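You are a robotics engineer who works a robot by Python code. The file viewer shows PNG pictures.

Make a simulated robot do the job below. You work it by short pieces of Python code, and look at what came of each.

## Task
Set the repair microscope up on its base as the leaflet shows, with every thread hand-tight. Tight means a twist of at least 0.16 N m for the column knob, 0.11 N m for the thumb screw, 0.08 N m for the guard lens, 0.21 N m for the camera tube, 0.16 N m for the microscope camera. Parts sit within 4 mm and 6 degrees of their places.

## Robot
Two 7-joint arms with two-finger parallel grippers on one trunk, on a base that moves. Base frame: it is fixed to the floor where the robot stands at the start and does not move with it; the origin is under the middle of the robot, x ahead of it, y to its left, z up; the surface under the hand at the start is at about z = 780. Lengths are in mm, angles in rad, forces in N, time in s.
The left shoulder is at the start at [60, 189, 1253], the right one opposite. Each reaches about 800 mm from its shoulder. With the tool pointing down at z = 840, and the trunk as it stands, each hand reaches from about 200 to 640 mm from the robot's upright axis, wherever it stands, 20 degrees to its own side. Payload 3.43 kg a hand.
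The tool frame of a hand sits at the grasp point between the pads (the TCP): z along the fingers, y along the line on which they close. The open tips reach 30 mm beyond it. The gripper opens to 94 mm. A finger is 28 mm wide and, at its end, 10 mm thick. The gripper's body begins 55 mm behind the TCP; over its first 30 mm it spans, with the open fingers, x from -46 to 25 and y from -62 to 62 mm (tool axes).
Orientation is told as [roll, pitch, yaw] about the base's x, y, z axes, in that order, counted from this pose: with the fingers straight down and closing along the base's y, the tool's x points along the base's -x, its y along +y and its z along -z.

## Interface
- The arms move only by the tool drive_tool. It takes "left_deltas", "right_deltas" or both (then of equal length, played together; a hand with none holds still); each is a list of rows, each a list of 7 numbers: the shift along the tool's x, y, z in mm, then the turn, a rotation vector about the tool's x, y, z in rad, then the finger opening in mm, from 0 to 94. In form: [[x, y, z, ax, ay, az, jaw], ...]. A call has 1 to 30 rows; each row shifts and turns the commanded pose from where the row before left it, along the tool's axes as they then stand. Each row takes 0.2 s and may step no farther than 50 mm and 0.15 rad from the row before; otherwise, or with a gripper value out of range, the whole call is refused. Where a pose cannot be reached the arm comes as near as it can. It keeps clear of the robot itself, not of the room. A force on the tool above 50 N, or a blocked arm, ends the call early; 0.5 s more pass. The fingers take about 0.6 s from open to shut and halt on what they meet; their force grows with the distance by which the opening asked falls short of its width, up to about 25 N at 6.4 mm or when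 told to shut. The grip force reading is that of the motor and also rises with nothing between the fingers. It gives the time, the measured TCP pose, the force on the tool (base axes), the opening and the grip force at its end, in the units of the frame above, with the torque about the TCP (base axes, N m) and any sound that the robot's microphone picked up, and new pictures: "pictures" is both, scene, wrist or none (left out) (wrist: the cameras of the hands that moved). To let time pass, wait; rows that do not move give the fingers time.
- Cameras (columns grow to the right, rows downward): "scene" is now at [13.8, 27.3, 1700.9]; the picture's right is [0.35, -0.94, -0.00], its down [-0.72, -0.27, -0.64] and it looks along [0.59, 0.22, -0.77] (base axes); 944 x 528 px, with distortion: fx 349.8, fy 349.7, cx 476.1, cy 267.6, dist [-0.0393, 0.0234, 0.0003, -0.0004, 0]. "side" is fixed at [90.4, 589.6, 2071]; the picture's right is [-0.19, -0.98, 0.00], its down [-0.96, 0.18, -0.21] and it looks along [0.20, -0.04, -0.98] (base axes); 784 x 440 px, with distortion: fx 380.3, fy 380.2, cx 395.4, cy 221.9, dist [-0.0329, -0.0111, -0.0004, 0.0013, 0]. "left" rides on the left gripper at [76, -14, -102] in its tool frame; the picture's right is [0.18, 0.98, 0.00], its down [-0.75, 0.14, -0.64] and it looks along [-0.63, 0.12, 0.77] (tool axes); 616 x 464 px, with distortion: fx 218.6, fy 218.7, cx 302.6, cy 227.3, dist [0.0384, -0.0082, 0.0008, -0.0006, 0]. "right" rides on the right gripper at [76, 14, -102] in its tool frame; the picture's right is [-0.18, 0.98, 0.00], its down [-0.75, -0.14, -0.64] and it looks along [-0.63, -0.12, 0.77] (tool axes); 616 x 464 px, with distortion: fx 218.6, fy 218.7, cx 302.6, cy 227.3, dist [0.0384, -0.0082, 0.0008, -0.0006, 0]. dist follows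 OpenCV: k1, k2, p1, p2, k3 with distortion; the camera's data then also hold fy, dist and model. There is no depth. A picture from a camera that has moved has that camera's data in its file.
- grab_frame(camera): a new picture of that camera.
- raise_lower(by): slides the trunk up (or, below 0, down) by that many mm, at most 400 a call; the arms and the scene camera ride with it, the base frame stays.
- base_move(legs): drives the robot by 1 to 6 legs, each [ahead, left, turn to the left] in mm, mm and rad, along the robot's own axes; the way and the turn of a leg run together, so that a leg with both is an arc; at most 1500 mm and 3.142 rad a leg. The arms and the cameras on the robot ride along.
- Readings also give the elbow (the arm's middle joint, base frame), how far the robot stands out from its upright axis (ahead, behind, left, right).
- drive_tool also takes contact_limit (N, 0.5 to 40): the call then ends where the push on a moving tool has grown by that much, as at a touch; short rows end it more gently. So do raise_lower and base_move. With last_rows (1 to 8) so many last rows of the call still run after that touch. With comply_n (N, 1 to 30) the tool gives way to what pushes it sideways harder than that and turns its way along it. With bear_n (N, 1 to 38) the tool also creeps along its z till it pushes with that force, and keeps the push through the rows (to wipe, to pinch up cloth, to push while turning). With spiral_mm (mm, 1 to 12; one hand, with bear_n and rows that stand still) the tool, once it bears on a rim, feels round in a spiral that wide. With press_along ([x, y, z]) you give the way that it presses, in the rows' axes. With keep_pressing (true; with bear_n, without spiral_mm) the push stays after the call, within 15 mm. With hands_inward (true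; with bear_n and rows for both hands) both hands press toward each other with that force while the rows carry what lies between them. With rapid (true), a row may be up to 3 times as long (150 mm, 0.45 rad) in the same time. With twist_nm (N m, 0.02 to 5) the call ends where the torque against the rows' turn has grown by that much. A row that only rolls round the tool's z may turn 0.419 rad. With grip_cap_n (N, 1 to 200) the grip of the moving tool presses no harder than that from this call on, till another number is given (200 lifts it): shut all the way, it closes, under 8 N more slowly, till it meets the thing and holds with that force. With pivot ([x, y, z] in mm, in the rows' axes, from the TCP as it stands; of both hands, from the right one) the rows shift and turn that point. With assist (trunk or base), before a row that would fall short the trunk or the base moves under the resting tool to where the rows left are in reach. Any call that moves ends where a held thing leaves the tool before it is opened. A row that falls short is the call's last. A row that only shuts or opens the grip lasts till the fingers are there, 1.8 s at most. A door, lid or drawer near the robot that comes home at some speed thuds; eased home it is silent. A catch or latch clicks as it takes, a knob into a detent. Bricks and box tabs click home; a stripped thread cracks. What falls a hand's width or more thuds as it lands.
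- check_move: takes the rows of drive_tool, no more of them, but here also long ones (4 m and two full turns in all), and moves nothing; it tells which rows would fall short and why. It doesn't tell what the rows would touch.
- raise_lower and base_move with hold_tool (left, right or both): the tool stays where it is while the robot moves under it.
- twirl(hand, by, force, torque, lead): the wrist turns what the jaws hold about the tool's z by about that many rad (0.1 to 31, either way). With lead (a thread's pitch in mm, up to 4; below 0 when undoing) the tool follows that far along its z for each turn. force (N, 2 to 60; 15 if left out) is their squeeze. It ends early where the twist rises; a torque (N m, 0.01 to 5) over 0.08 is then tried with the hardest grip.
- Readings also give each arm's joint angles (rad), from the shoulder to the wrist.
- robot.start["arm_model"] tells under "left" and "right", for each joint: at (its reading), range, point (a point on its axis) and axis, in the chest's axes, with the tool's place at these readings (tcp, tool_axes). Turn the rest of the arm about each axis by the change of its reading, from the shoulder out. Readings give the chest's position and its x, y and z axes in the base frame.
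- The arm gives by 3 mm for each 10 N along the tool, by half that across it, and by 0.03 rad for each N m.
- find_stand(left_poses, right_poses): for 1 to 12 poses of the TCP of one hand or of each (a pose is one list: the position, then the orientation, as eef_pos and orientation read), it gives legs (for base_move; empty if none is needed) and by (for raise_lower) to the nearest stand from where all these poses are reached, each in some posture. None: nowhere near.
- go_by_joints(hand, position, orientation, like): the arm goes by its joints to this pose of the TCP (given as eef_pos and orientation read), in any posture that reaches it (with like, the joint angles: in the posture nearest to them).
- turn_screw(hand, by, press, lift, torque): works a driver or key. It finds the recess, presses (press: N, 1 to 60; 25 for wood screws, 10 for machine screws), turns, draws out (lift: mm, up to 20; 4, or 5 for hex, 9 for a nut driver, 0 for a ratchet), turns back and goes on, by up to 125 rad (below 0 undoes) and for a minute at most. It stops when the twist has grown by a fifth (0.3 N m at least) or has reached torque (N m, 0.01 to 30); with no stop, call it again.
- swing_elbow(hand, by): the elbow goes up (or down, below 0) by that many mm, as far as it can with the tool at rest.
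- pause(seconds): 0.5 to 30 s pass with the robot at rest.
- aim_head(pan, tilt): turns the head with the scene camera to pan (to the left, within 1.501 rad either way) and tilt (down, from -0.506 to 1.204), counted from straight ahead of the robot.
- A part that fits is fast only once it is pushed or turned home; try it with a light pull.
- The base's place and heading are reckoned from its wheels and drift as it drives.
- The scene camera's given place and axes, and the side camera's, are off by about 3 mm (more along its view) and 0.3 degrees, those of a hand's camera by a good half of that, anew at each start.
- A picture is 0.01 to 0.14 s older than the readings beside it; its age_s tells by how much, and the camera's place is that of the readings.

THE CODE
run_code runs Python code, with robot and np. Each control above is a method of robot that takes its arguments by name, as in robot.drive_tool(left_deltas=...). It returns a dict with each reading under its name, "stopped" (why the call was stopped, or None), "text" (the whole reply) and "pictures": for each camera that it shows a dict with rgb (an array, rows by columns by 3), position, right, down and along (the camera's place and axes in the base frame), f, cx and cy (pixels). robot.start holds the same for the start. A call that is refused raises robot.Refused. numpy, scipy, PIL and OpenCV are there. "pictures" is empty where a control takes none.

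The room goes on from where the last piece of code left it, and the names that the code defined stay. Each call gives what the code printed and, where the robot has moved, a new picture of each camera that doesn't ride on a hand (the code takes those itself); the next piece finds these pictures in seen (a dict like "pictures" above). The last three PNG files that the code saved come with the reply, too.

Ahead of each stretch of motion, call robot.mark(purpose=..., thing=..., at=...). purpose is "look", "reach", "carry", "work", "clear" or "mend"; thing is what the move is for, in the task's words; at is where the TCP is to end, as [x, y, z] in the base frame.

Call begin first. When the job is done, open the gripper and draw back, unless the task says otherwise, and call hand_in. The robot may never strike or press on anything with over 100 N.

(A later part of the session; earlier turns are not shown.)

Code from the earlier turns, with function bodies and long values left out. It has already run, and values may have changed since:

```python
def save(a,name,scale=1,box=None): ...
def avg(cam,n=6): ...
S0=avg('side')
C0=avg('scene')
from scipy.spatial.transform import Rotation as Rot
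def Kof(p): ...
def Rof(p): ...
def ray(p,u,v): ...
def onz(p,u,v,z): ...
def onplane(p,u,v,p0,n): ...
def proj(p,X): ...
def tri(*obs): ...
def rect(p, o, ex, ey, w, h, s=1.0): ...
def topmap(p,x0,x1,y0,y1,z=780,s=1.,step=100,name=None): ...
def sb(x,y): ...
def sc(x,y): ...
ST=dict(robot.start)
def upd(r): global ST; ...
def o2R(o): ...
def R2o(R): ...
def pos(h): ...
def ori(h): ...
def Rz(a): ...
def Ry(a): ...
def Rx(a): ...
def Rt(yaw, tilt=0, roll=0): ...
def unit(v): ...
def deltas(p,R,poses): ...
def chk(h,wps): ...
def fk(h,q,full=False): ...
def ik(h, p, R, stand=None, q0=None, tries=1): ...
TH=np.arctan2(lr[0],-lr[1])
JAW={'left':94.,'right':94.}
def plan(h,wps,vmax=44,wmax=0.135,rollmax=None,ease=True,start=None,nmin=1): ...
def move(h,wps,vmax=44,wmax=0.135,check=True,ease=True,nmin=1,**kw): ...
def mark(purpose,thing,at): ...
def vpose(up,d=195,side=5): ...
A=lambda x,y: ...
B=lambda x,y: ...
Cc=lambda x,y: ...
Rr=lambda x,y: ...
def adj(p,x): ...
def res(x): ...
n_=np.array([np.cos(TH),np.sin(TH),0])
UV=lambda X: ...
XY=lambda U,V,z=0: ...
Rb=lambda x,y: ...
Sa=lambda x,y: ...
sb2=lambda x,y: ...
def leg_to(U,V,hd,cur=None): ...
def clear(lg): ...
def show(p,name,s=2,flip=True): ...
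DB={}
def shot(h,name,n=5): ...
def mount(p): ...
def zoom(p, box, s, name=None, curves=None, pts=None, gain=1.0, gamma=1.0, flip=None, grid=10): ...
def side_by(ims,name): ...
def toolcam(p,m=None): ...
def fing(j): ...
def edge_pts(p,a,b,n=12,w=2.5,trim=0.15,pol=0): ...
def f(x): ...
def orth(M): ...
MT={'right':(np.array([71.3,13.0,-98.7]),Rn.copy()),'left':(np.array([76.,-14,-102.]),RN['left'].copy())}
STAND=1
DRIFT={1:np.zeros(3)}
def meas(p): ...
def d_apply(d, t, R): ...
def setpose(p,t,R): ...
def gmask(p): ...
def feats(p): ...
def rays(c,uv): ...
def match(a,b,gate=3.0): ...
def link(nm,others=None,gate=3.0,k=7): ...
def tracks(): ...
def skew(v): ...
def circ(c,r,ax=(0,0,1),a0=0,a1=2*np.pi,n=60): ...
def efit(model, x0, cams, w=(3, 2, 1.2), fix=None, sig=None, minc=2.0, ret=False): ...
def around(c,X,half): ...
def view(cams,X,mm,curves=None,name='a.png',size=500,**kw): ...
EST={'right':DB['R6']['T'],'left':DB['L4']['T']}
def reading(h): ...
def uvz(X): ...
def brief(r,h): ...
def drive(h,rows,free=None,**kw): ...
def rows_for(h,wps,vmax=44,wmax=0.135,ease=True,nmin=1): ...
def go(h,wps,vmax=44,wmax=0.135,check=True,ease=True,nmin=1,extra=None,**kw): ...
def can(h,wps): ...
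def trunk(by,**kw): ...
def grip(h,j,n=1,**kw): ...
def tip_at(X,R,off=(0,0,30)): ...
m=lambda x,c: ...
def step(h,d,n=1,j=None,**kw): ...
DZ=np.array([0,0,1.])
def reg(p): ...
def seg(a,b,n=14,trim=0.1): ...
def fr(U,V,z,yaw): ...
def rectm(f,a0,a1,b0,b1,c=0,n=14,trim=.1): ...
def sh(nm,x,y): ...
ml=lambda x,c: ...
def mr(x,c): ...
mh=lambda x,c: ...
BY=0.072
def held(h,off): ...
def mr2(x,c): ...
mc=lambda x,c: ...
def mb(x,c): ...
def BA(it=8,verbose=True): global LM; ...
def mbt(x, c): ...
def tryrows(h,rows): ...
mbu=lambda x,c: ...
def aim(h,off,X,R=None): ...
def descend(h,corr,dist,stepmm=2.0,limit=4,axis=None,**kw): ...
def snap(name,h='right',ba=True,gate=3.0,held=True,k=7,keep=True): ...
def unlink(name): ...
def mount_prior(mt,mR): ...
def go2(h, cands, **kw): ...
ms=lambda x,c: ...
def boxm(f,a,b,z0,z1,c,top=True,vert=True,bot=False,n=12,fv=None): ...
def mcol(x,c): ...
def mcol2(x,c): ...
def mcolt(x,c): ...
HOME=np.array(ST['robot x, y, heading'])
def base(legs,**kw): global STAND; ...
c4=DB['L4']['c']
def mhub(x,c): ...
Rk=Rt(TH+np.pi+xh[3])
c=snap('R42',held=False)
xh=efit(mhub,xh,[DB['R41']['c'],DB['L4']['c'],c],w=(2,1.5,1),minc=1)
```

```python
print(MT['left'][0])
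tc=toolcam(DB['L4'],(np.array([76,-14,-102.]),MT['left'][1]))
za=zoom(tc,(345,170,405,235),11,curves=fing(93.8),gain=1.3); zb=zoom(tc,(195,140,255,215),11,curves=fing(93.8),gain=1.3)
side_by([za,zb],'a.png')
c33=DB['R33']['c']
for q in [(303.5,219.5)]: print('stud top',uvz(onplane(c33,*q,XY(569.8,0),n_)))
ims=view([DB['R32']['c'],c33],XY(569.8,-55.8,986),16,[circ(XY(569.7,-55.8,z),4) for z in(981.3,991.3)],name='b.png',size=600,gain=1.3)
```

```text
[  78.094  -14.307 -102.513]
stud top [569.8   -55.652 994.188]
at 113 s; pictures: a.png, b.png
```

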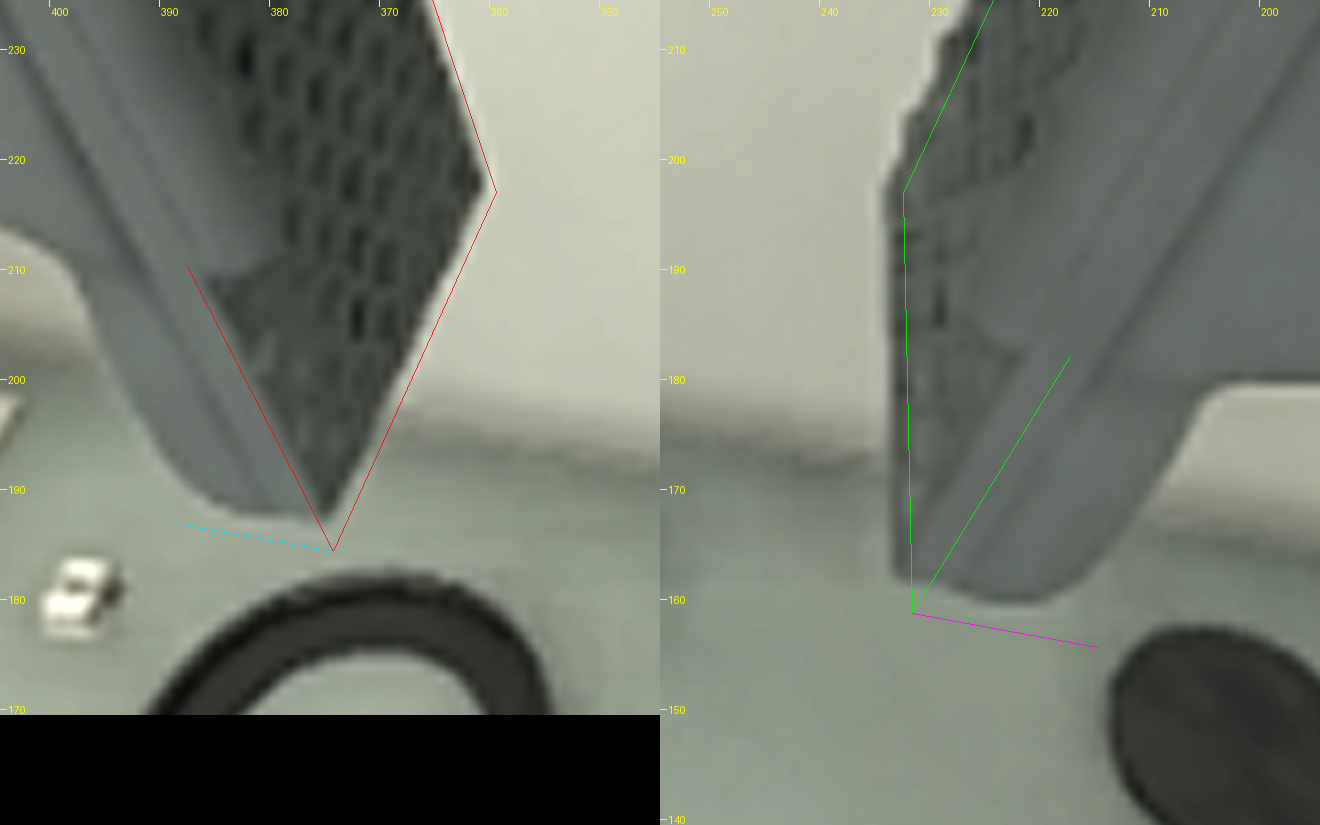

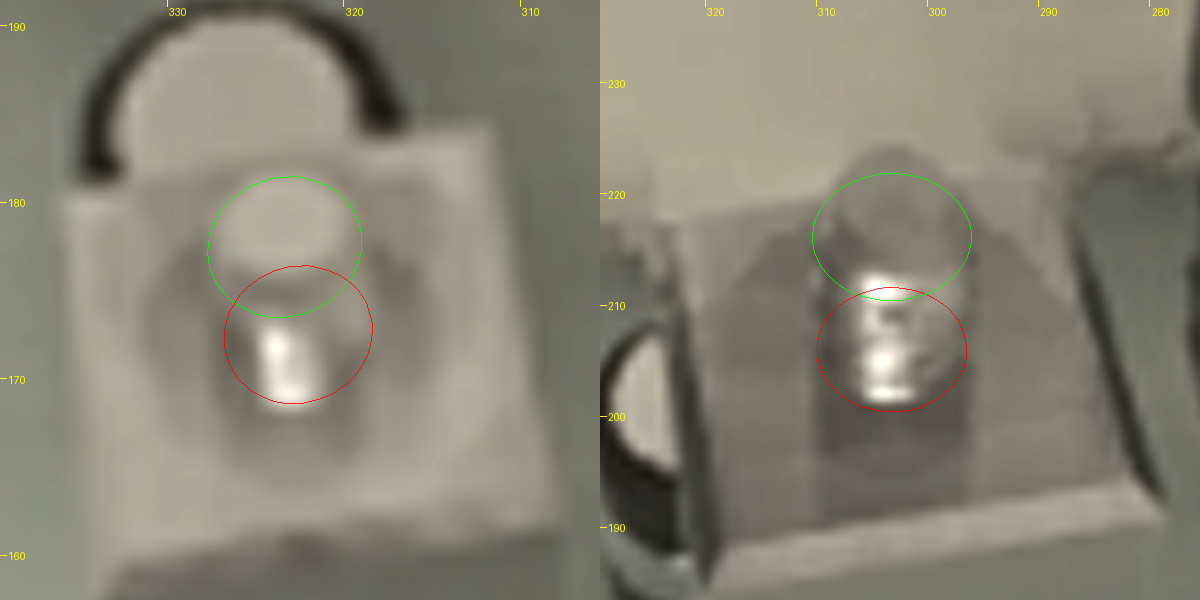

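```python
e=XY(xh[0],xh[1])-EST['right'][0]; e[2]=0; print(uvz(e))
r=descend('right',0.8*e,EST['right'][0][2]-828.5,stepmm=5,limit=3)
r=drive('right',[[0,0,0,0,0,0,44],[0,0,0,0,0,0,25]])
c=snap('R43',keep=False)
def mhubt(x,c):  # hub top in the tool frame: x,y,z,yaw,pitch,roll
    Rm=Rz(x[3])@Ry(x[4])@Rx(x[5]); f=lambda a,b,z=0:np.array(x[:3])+Rm@np.array([a,b,z])
    o=rectm(f,-20,20,-20,20); i=rectm(f,-12.4,12.4,-12.4,12.4)
    return [o[1],o[3]]+i+[seg(f(25,14,22),f(62,14,22),20),seg(f(25,-14,22),f(62,-14,22),20)]
t,R=EST['right']; x0=R.T@(XY(*xh[:3])-t); print(x0)
tc=toolcam(DB['R43'],MT['right'])
xa=efit(lambda x,c:mhubt(x,c)[:6],[*x0,0,0,0],[tc],w=(2,1),fix=[2,4,5],minc=1)
zoom(tc,(235,0,365,230),4.5,'a.png',curves=mhubt(xa,0),gain=2,gamma=.8)
```

```text
[0.778 0.414 0.   ]
right t 114.5 uvz [513.7 553.8 830.1] ori [-0.001 -0.001 -3.15 ] F [-0.2  0.3  0.4] T [-0.01 -0.   -0.02] w 58.3 g 0.1 q [-0.7   1.42  0.47  0.92  0.    0.33 -2.42] chest 1338.5 
   >> stops so far: 1, the hardest at 74 N
   read-pred [-0.1  0.3  1.6] [ 2.  1. -0.]
right t 115.2 uvz [514.3 554.  830.1] ori [ 0.003 -0.001 -3.151] F [ 0.1 -1.  -0.2] T [ 0.05  0.01 -0.01] w 39.8 g 24.8 q [-0.7   1.43  0.46  0.91 -0.    0.34 -2.41] chest 1338.5 
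   >> stops so far: 1, the hardest at 74 N
   read-pred [0.4 0.4 1.2] [-2.  1. -1.]
R43 {'R42': 128, 'R41': 59, 'L4': 4, 'R7': 0, 'R6': 0, 'R5': 0, 'R40': 0}
BA 32 pics 2609 pts med px 0.14 mount [ 71.841  12.885 -98.714] [-0.147 -2.693 -2.745] drift {2: array([ 6.017, -0.304,  1.923])}
   R43 inl 131 true-read [ 0.2  0.2  0.1 -1.1  0.6 -0.4]
   est [514.66 554.58 830.04] [ 0.004 -0.001 -3.15 ]
[-0.631  0.934 23.005]
   fit [-0.586  0.112 23.005  0.004  0.     0.   ] n 84 med 0.13
at 115 s; pictures: scene, side, a.png
```

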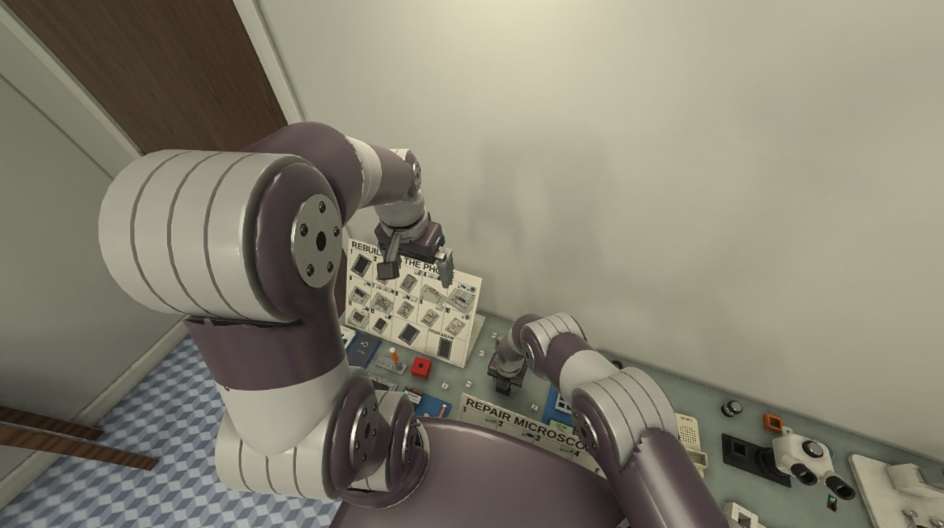

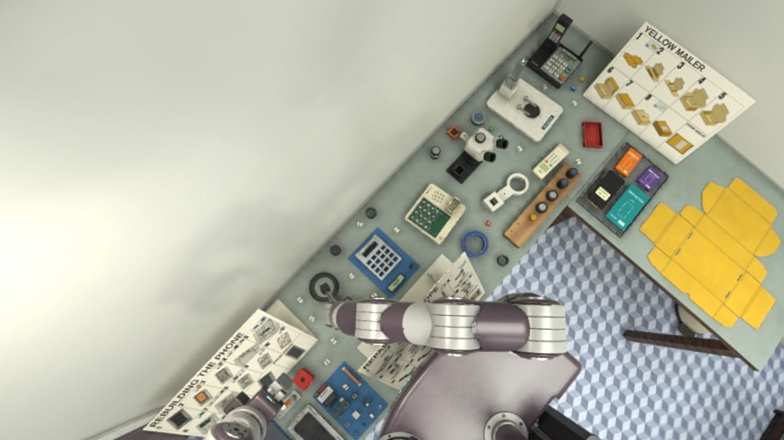

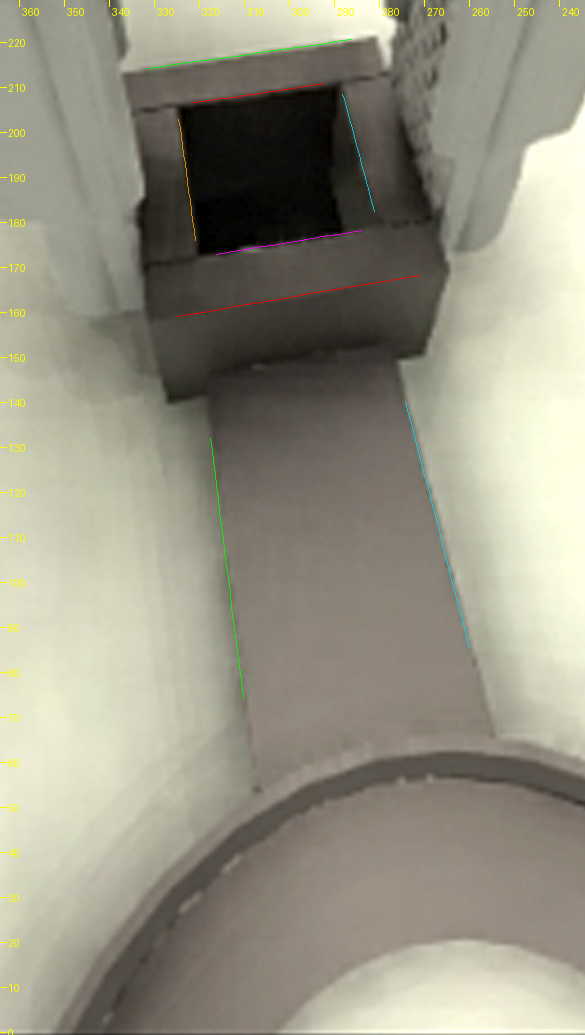

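```python
def truepose():
    x,y,h=ST['robot x, y, heading']; d=DRIFT[STAND]; t,_=d_apply(d,np.array([x,y,0.]),np.eye(3)); return [t[0],t[1],h+d[2]]
mark('carry','ring light bracket',XY(642,-407.6,952))
r=step('right',25*DZ,n=3)
c=snap('R44',ba=False); tc=toolcam(DB['R44'],MT['right'])
xa1=efit(mhubt,xa,[toolcam(DB['R43'],MT['right'])],w=(2,1),fix=[2,4,5],minc=1)
xa2=efit(mhubt,xa,[tc],w=(2,1),fix=[2,4,5],minc=1)
side_by([zoom(DB[n]['c'],(235,0,365,230),4.5,gain=2,gamma=.8) for n in('R43','R44')],'a.png')
```

```text
right t 116.3 uvz [514.8 552.7 853.5] ori [ 0.002 -0.004 -3.15 ] F [-0.3 -0.3 -1.5] T [0.02 0.06 0.02] w 39.8 g 25.2 q [-0.7   1.32  0.5   0.99  0.    0.33 -2.42] chest 1338.5 
   >> stops so far: 1, the hardest at 74 N
   read-pred [ 0.2 -1.9 -1.5] [ 2.  3. -0.]
   est [514.7  554.12 854.65] [ 0.003 -0.002 -3.15 ]
   fit [-0.577  0.101 23.005 -0.002  0.     0.   ] n 117 med 0.11
   fit [-0.587  0.074 23.005 -0.003  0.     0.   ] n 116 med 0.13
at 116 s; pictures: scene, side, a.png
```

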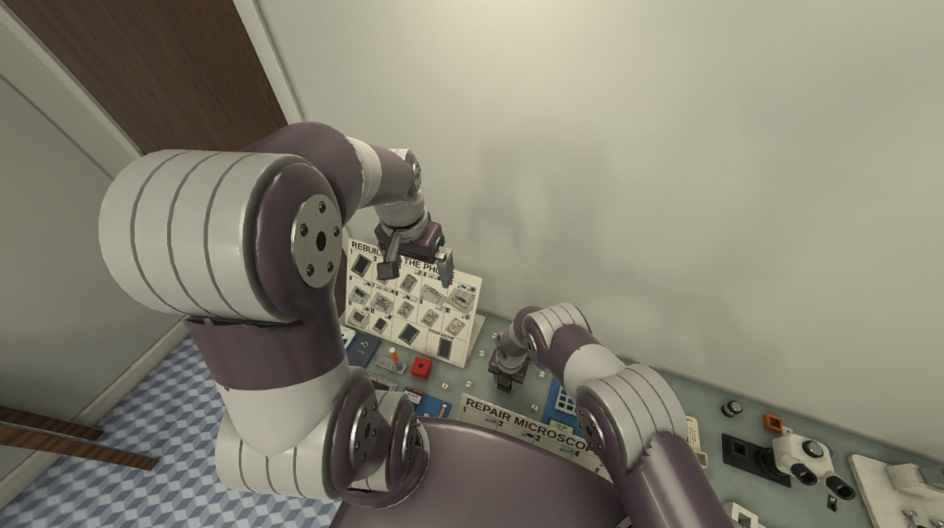

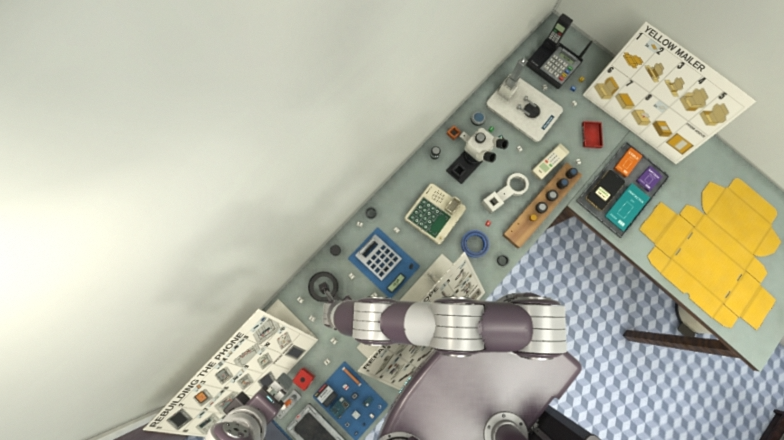

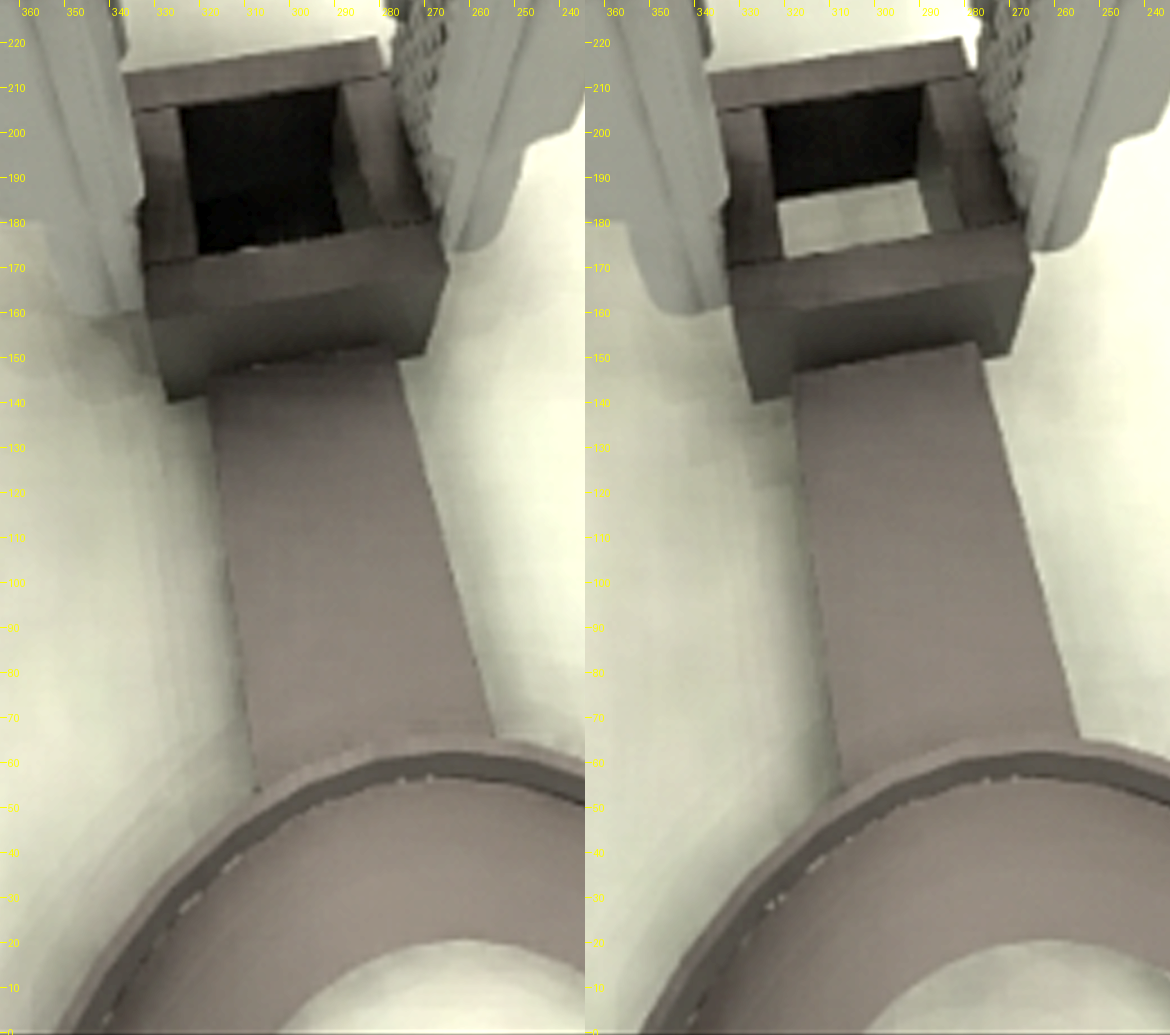

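```python
tp=truepose(); print(UV(np.r_[tp[:2],0]),tp[2]-TH, UV(np.r_[HOME[:2],0]))
lg=leg_to(165,64,TH+0.012,cur=tp); print(lg)
dU,dV=UV(np.r_[tp[:2],0])-[165,64]
r=go2('right',[[(XY(520,548,990),Rt(TH+2.9)),(XY(570,260,1070),Rt(TH+1.5)),(XY(628+dU,-407+dV,1095),Rt(TH+BY-lg[2]))]],wmax=0.146)
r=base([lg])
c=snap('R45',gate=9,k=9); link('R45',gate=3,k=9); BA(verbose=1); EST['right']=DB['R45']['T']; print(uvz(EST['right'][0]))
show(DB['R45'],'a.png',2.5)
```

```text
[134.955 464.517] 0.016622155821207074 [114.414  62.916]
[24.310785494527618, -400.905991726046, -0.0046221558212070635]
right t 122.3 uvz [ 598.1   -9.8 1090.7] ori [ 0.005 -0.009  0.082] F [ 0.2  0.1 -0.9] T [-0.02 -0.08  0.  ] w 39.8 g 24.7 q [ 0.64  0.84  0.37  1.18  0.01  0.75 -0.72] chest 1338.2 
   >> stops so far: 1, the hardest at 74 N
[92.2, 147.0, 0.65] None
right t 125.1 uvz [ 628.3 -411.5 1091.8] ori [ 0.005 -0.006  0.08 ] F [-1.1 -0.  -0.5] T [-0.05 -0.02  0.02] w 39.8 g 24.9 q [ 0.64  0.84  0.37  1.18  0.01  0.75 -0.71] chest 1338.6 
   >> stops so far: 1, the hardest at 74 N
R45 {'R35': 185, 'R39': 210, 'R31': 126, 'R16': 37, 'R10': 17, 'R9': 5, 'R26': 62, 'R21': 43, 'R29': 26}
BA 32 pics 2576 pts med px 0.14 mount [ 71.829  12.901 -98.701] [-0.048 -2.68  -2.68 ] drift {3: array([ 6.097, -0.097,  5.098])}
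   R45 inl 235 true-read [-0.  -0.   0.4  0.1 -0.5 -0. ]
   est [ 628.62 -412.12 1091.93] [ 0.005 -0.008  0.082]
R45 {'R35': 197, 'R39': 214, 'R31': 126, 'R16': 37, 'R10': 17, 'R9': 6, 'R26': 66, 'R21': 55, 'R29': 26}
BA 32 pics 2582 pts med px 0.15 mount [ 71.82   12.901 -98.7  ] [-0.051 -2.635 -2.668] drift {3: array([ 6.037, -0.061,  5.117])}
   R45 inl 248 true-read [-0.  -0.   0.4  0.2 -0.7 -0. ]
[ 628.596 -412.053 1091.923]
at 125 s; pictures: scene, side, a.png
```

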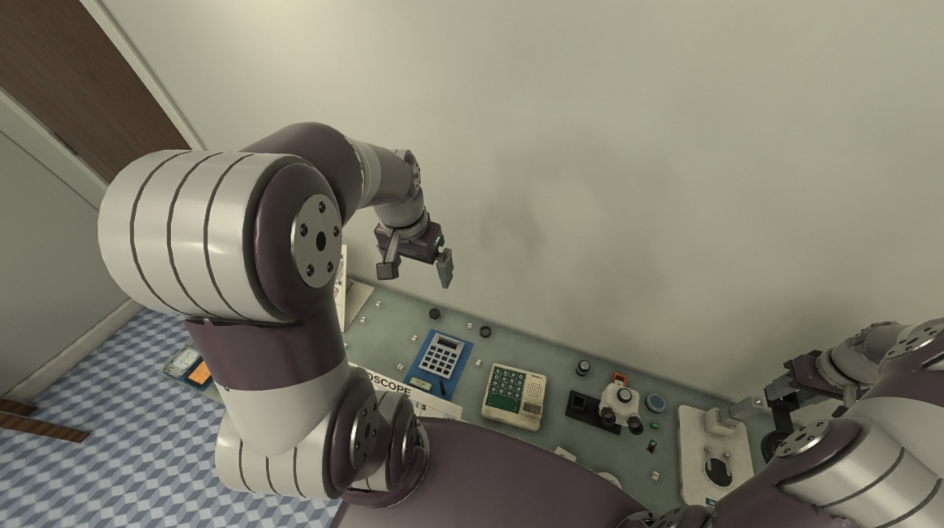

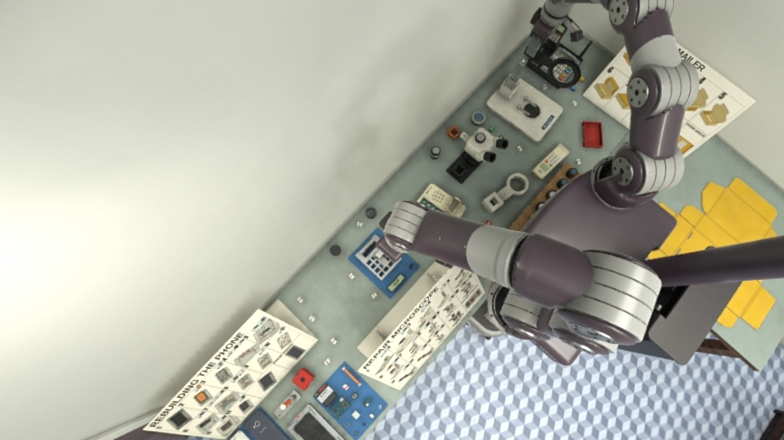

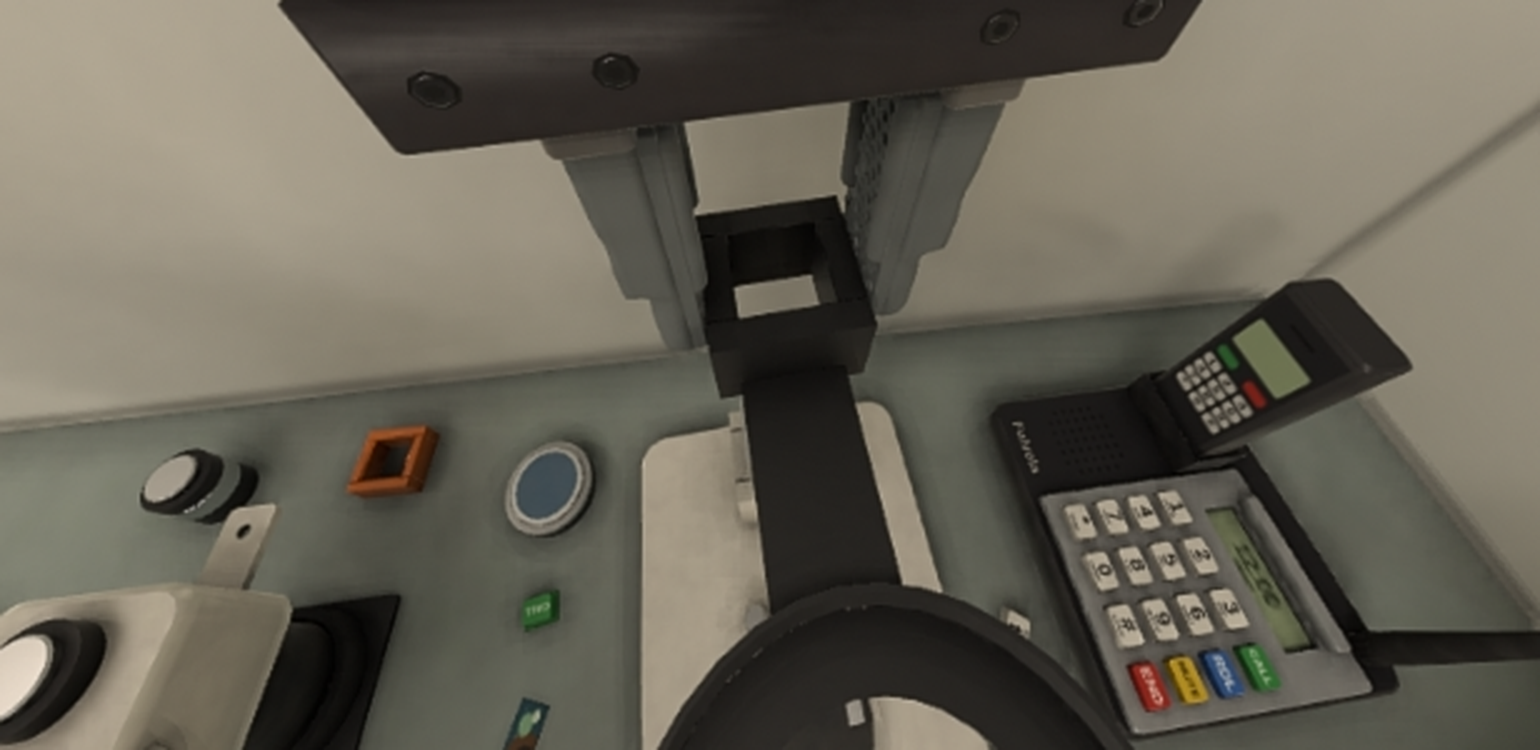

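```python
def mtop(x,c): 
    f=fr(*x[:4]); return [seg(f(-12,12),f(-12,-12),20),seg(f(-12,12,-3),f(-12,12,-85),20),seg(f(-12,-12,-3),f(-12,-12,-85),20),seg(f(12,12),f(12,-12))]
xtop=efit(mtop,[642,-407.6,987.9,BY],[DB['R39']['c']],w=(2,1),fix=[2,3])
COL=XY(642.1,-407.65)
tc=toolcam(DB['R45'],MT['right']); xa3=efit(mhubt,xa2,[tc],w=(2,1),fix=[2,4,5],minc=1)
offh=np.array([xa2[0],xa2[1],53.]); Rh=Rt(TH+BY-0.003)
r=go('right',[aim('right',offh,COL+[0,0,1015],Rh),aim('right',offh,COL+[0,0,995],Rh)],vmax=22)
c=snap('R46',keep=False); print(uvz(held('right',offh)-COL))
zoom(c,(250,120,355,230),9,'a.png',curves=mtop(xtop,0)+[circ(COL+[0,0,1002.3],3)],gain=1.5)
```

```text
fit [ 641.259 -407.432  987.9      0.072] n 72 med 0.12
   fit [-0.533  0.143 23.005 -0.001  0.     0.   ] n 118 med 0.13
right t 126.2 uvz [ 640.8 -410.  1047. ] ori [-0.001  0.001  0.065] F [-0.   0.3 -1. ] T [-0.01 -0.09  0.04] w 39.8 g 25.3 q [ 0.61  0.97  0.36  1.09 -0.    0.72 -0.66] chest 1339.0 
   >> stops so far: 1, the hardest at 74 N
   read-pred [-0.7 -2.2 -1. ] [-1.  1. -4.]
R46 {'R35': 245, 'R39': 229, 'R45': 213, 'R31': 148, 'R16': 32, 'R10': 15, 'R26': 72}
BA 33 pics 2671 pts med px 0.15 mount [ 71.83   12.895 -98.692] [-0.088 -2.718 -2.683] drift {3: array([6.273, 0.316, 5.31 ])}
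   R46 inl 307 true-read [ 0.5  0.  -0.5 -1.2 -0.2 -0.2]
   est [ 642.23 -409.62 1046.84] [0.    0.    0.065]
[  0.706  -1.835 993.838]
at 126 s; pictures: scene, side, a.png
```

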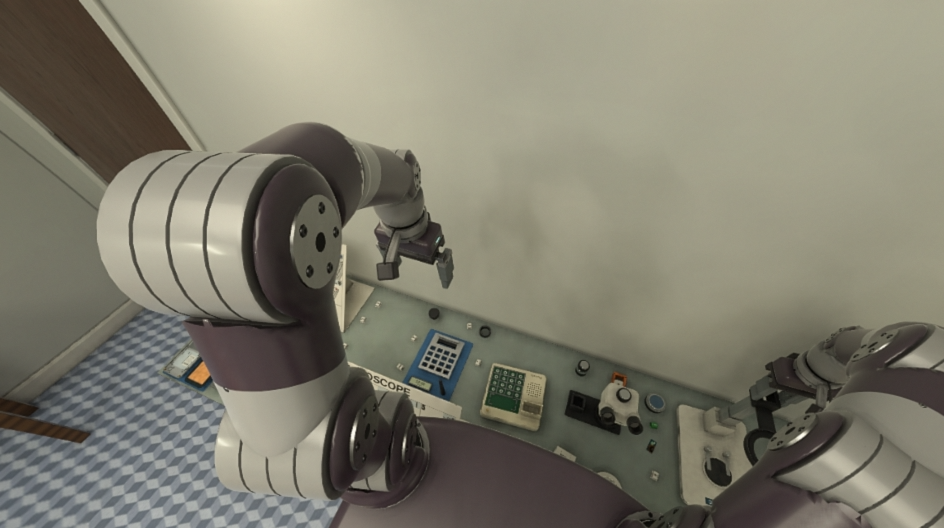

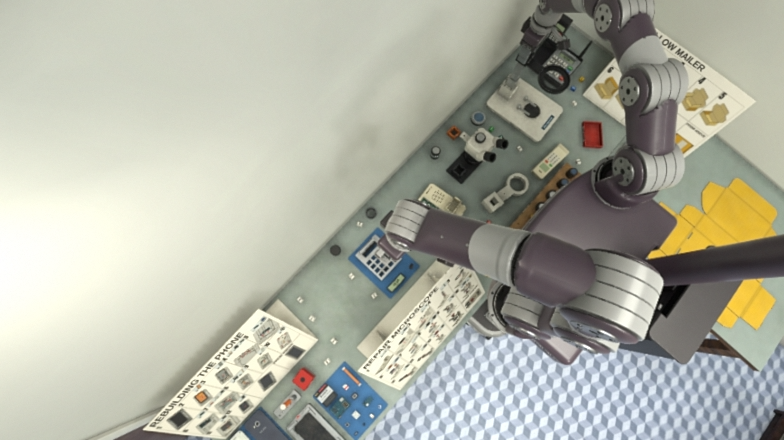

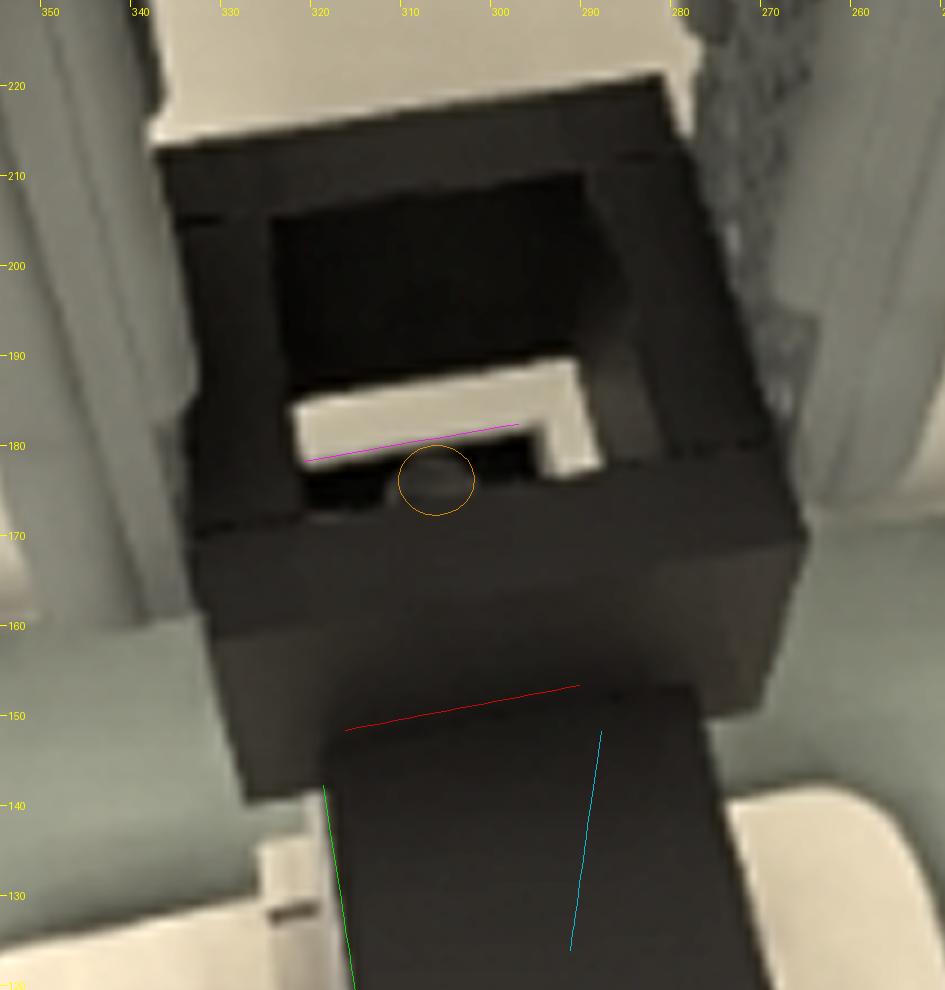

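```python
COL=XY(641.8,-407.55)
def insert(h,off,X,Rtar,segs,limit,k=0.8,first=0.0,axis=-DZ,**kw):
    t,R=EST[h]; Rtar=R if Rtar is None else Rtar; ax=unit(axis); j=JAW[h]
    p=t+R@np.array(off); e=np.array(X)-p; e-=ax*np.dot(e,ax); print('   corr',uvz(e),Rot.from_matrix(Rtar@R.T).as_rotvec())
    rows=deltas(t,R,[(p+k*e+first*ax-Rtar@np.array(off),Rtar,j)]); dn=Rtar.T@ax
    for n,s in segs: rows+=[[*(dn*s),0,0,0,j]]*n
    return drive(h,rows,contact_limit=limit,**kw)
r=insert('right',offh,COL,Rt(TH+BY-0.001),[(1,0.5),(6,2),(17,4.8),(3,1.5)],6)
c=snap('R47',keep=False); print(uvz(held('right',offh)-COL))
show(DB['R47'],'a.png',2.5)
```

```text
corr [-1.006  1.935  0.   ] [-0.    -0.     0.007]
right t 132.6 uvz [ 641.2 -408.1  950.8] ori [-0.001  0.     0.075] F [-0.   0.1  0.1] T [ 0.02 -0.08  0.04] w 39.8 g 25.1 q [ 0.61  1.23  0.35  0.92  0.    0.63 -0.67] chest 1338.9 STOP stopped in row 28 (right hand): the force on the tool changed by as much as was asked; the commanded pose now lies on the row's line, as far along as the tool got
   >> stops so far: 1, the hardest at 74 N | stopped in row 28 (right hand): the force on the tool changed by as much as was asked; the commanded pose now lies on the row's line, as far along as the tool got
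R47 {'R31': 213, 'R16': 25, 'R39': 106, 'R35': 114, 'R26': 134, 'R10': 9, 'R21': 126}
BA 33 pics 2665 pts med px 0.15 mount [ 71.792  12.904 -98.712] [-0.047 -2.412 -2.636] drift {3: array([6.069, 0.268, 5.139])}
   R47 inl 273 true-read [ 0.2  0.2  1.  -0.8  0.2 -0. ]
   est [ 641.2  -407.77  951.74] [ 0.001 -0.001  0.074]
[  0.05   -0.042 898.742]
at 133 s; pictures: scene, side, a.png
```

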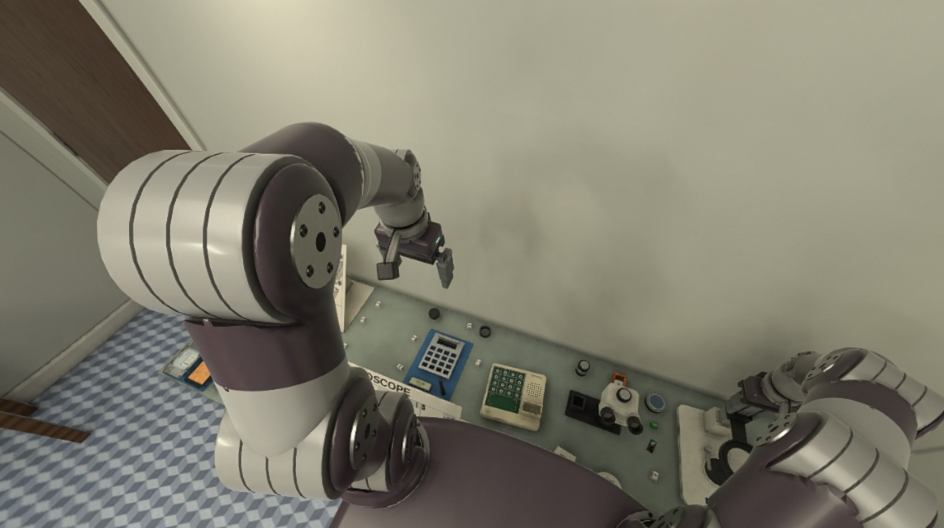

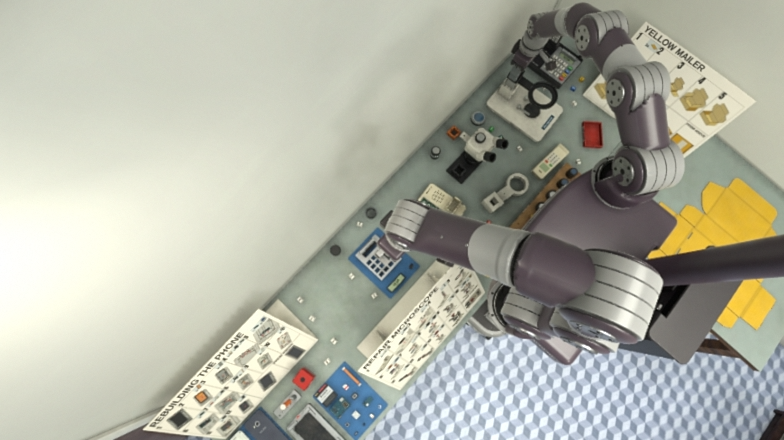

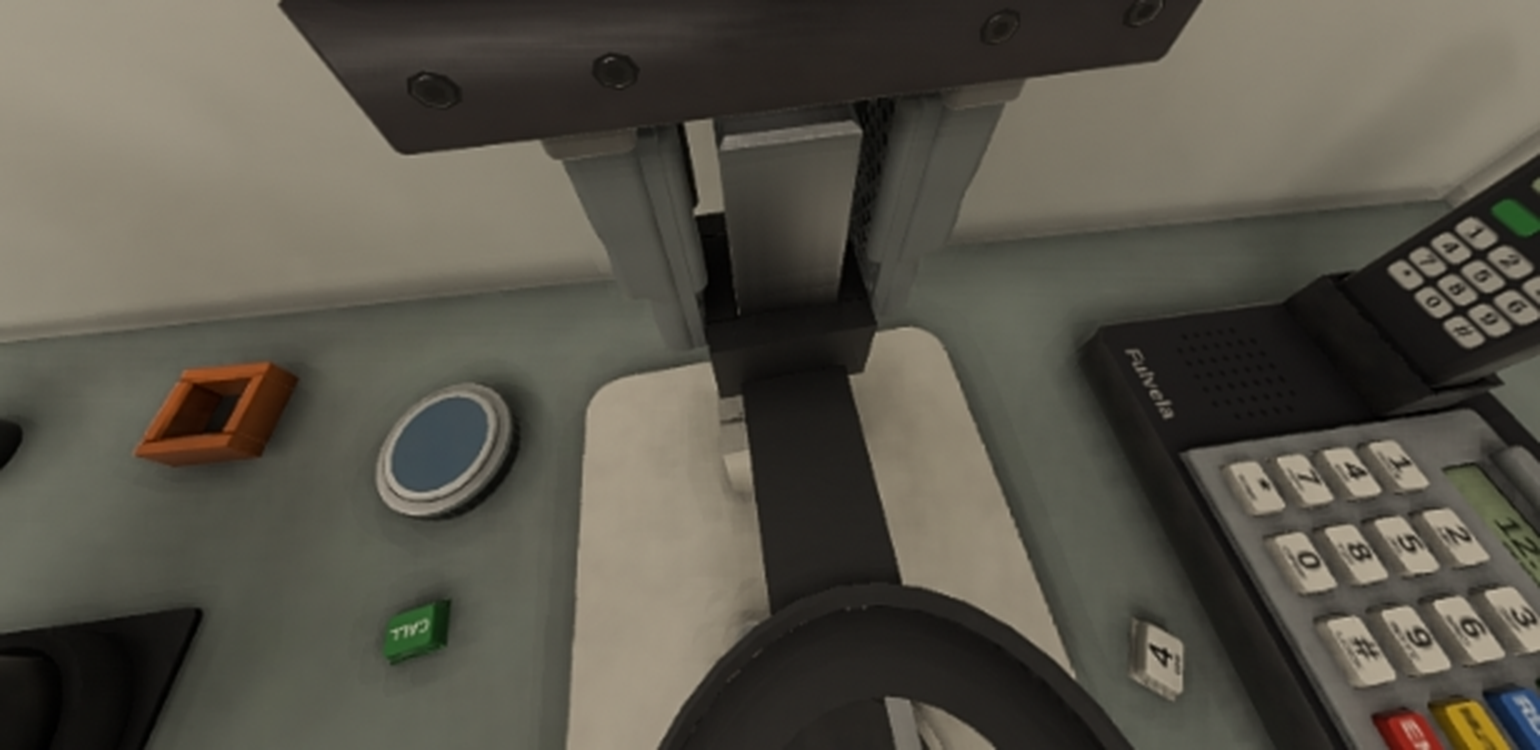

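```python
def presshome(h,mm=3.6,limit=22,axis=None):
    j=JAW[h]; d=EST[h][1].T@(-DZ if axis is None else unit(axis))
    T0=EST[h]; r=drive(h,[[*(d*mm/2),0,0,0,j]]*2+[[0,0,0,0,0,0,j]]*2+[[*(-d*mm),0,0,0,j]],contact_limit=limit); return r
mark('work','ring light bracket',EST['right'][0])
r=presshome('right')
mark('clear','ring light bracket',XY(630,-400,1050))
r=drive('right',[[0,0,0,0,0,0,56]])
r=go('right',[(EST['right'][0]+[0,0,92],None,58),(XY(600,-385,1060),None,62)])
c=snap('R48',held=False); show(DB['R48'],'a.png',2.5)
tc=toolcam(DB['R48'],MT['right'])
for q in [(397,152),(1160,58)]: print(onplane(tc,*sh('R48',*q)[1:],[25,0,0],np.array([1,0,0.])))
def wire(t,R,x0,x1,y0,y1,z0,z1):
    P_=lambda x,y,z:t+R@np.array([x,y,z]); o=[]
    for z in(z0,z1): o.append(np.array([P_(x0,y0,z),P_(x1,y0,z),P_(x1,y1,z),P_(x0,y1,z),P_(x0,y0,z)]))
    for x in(x0,x1):
        for y in(y0,y1): o.append(np.array([P_(x,y,z0),P_(x,y,z1)]))
    return o
t=np.array(robot.start['left_eef_pos']);R=o2R(robot.start['left_orientation'])
def handw(t,R): return [(q,0) for q in wire(t,R,-46,25,-50,50,-55,-110)]+[(q,1) for q in wire(t,R,62,100,-34,6,-100,-135)]+[(circ(t+R@[0,0,z],42,R[:,2]),2) for z in(-125,-165)]
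C0a=adj(C0,np.array([-2,0.2,-1.5,.001,.01,-.006])); S0a=adj(S0,np.array([.3,-.5,.6,.003,.002,-.004]))
side_by([zoom(C0a,(445,180,535,310),7,curves=handw(t,R),gain=1.6),zoom(S0a,(500,85,600,185),8,curves=handw(t,R),gain=1.3)],'b.png')
```

```text
right t 134.1 uvz [ 640.8 -408.   950.8] ori [-0.001  0.002  0.075] F [ 0.4  0.1 -0.9] T [-0.01 -0.07  0.02] w 39.8 g 25.7 q [ 0.61  1.23  0.35  0.92  0.    0.63 -0.67] chest 1338.9 
   >> stops so far: 1, the hardest at 74 N
   read-pred [-0.4 -0.2 -0.9] [-2.  3.  1.]
right t 134.7 uvz [ 641.4 -407.8  950.7] ori [-0.     0.002  0.075] F [-0.7  0.6  1.2] T [-0.02  0.02  0.02] w 55.8 g 0.1 q [ 0.61  1.24  0.35  0.92  0.    0.64 -0.67] chest 1339.0 
   >> stops so far: 1, the hardest at 74 N
   read-pred [ 0.3 -0.  -0.8] [-1.  2.  1.]
right t 136.5 uvz [ 597.5 -387.  1061.8] ori [-0.001  0.003  0.073] F [-0.7  0.  -0.2] T [ 0.02  0.01 -0.03] w 61.7 g 0.1 q [ 0.62  0.76  0.48  1.32 -0.    0.59 -0.68] chest 1339.0 
   >> stops so far: 1, the hardest at 74 N
   read-pred [-2.5 -2.   1.8] [-2.  3. -2.]
R48 {'R39': 255, 'R35': 202, 'R45': 185, 'R31': 189, 'R16': 59, 'R10': 32, 'R9': 12}
BA 33 pics 2660 pts med px 0.15 mount [ 71.84   12.881 -98.698] [-0.176 -2.749 -2.742] drift {3: array([5.992, 0.533, 5.805])}
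   R48 inl 307 true-read [ 0.4  0.5 -0.6 -1.1  0.2 -1.1]
   est [ 598.72 -385.17 1060.88] [0.001 0.003 0.074]
[ 25.     45.725 -55.564]
[ 25.    -43.627 -55.435]
at 136 s; pictures: scene, side, a.png, b.png
```

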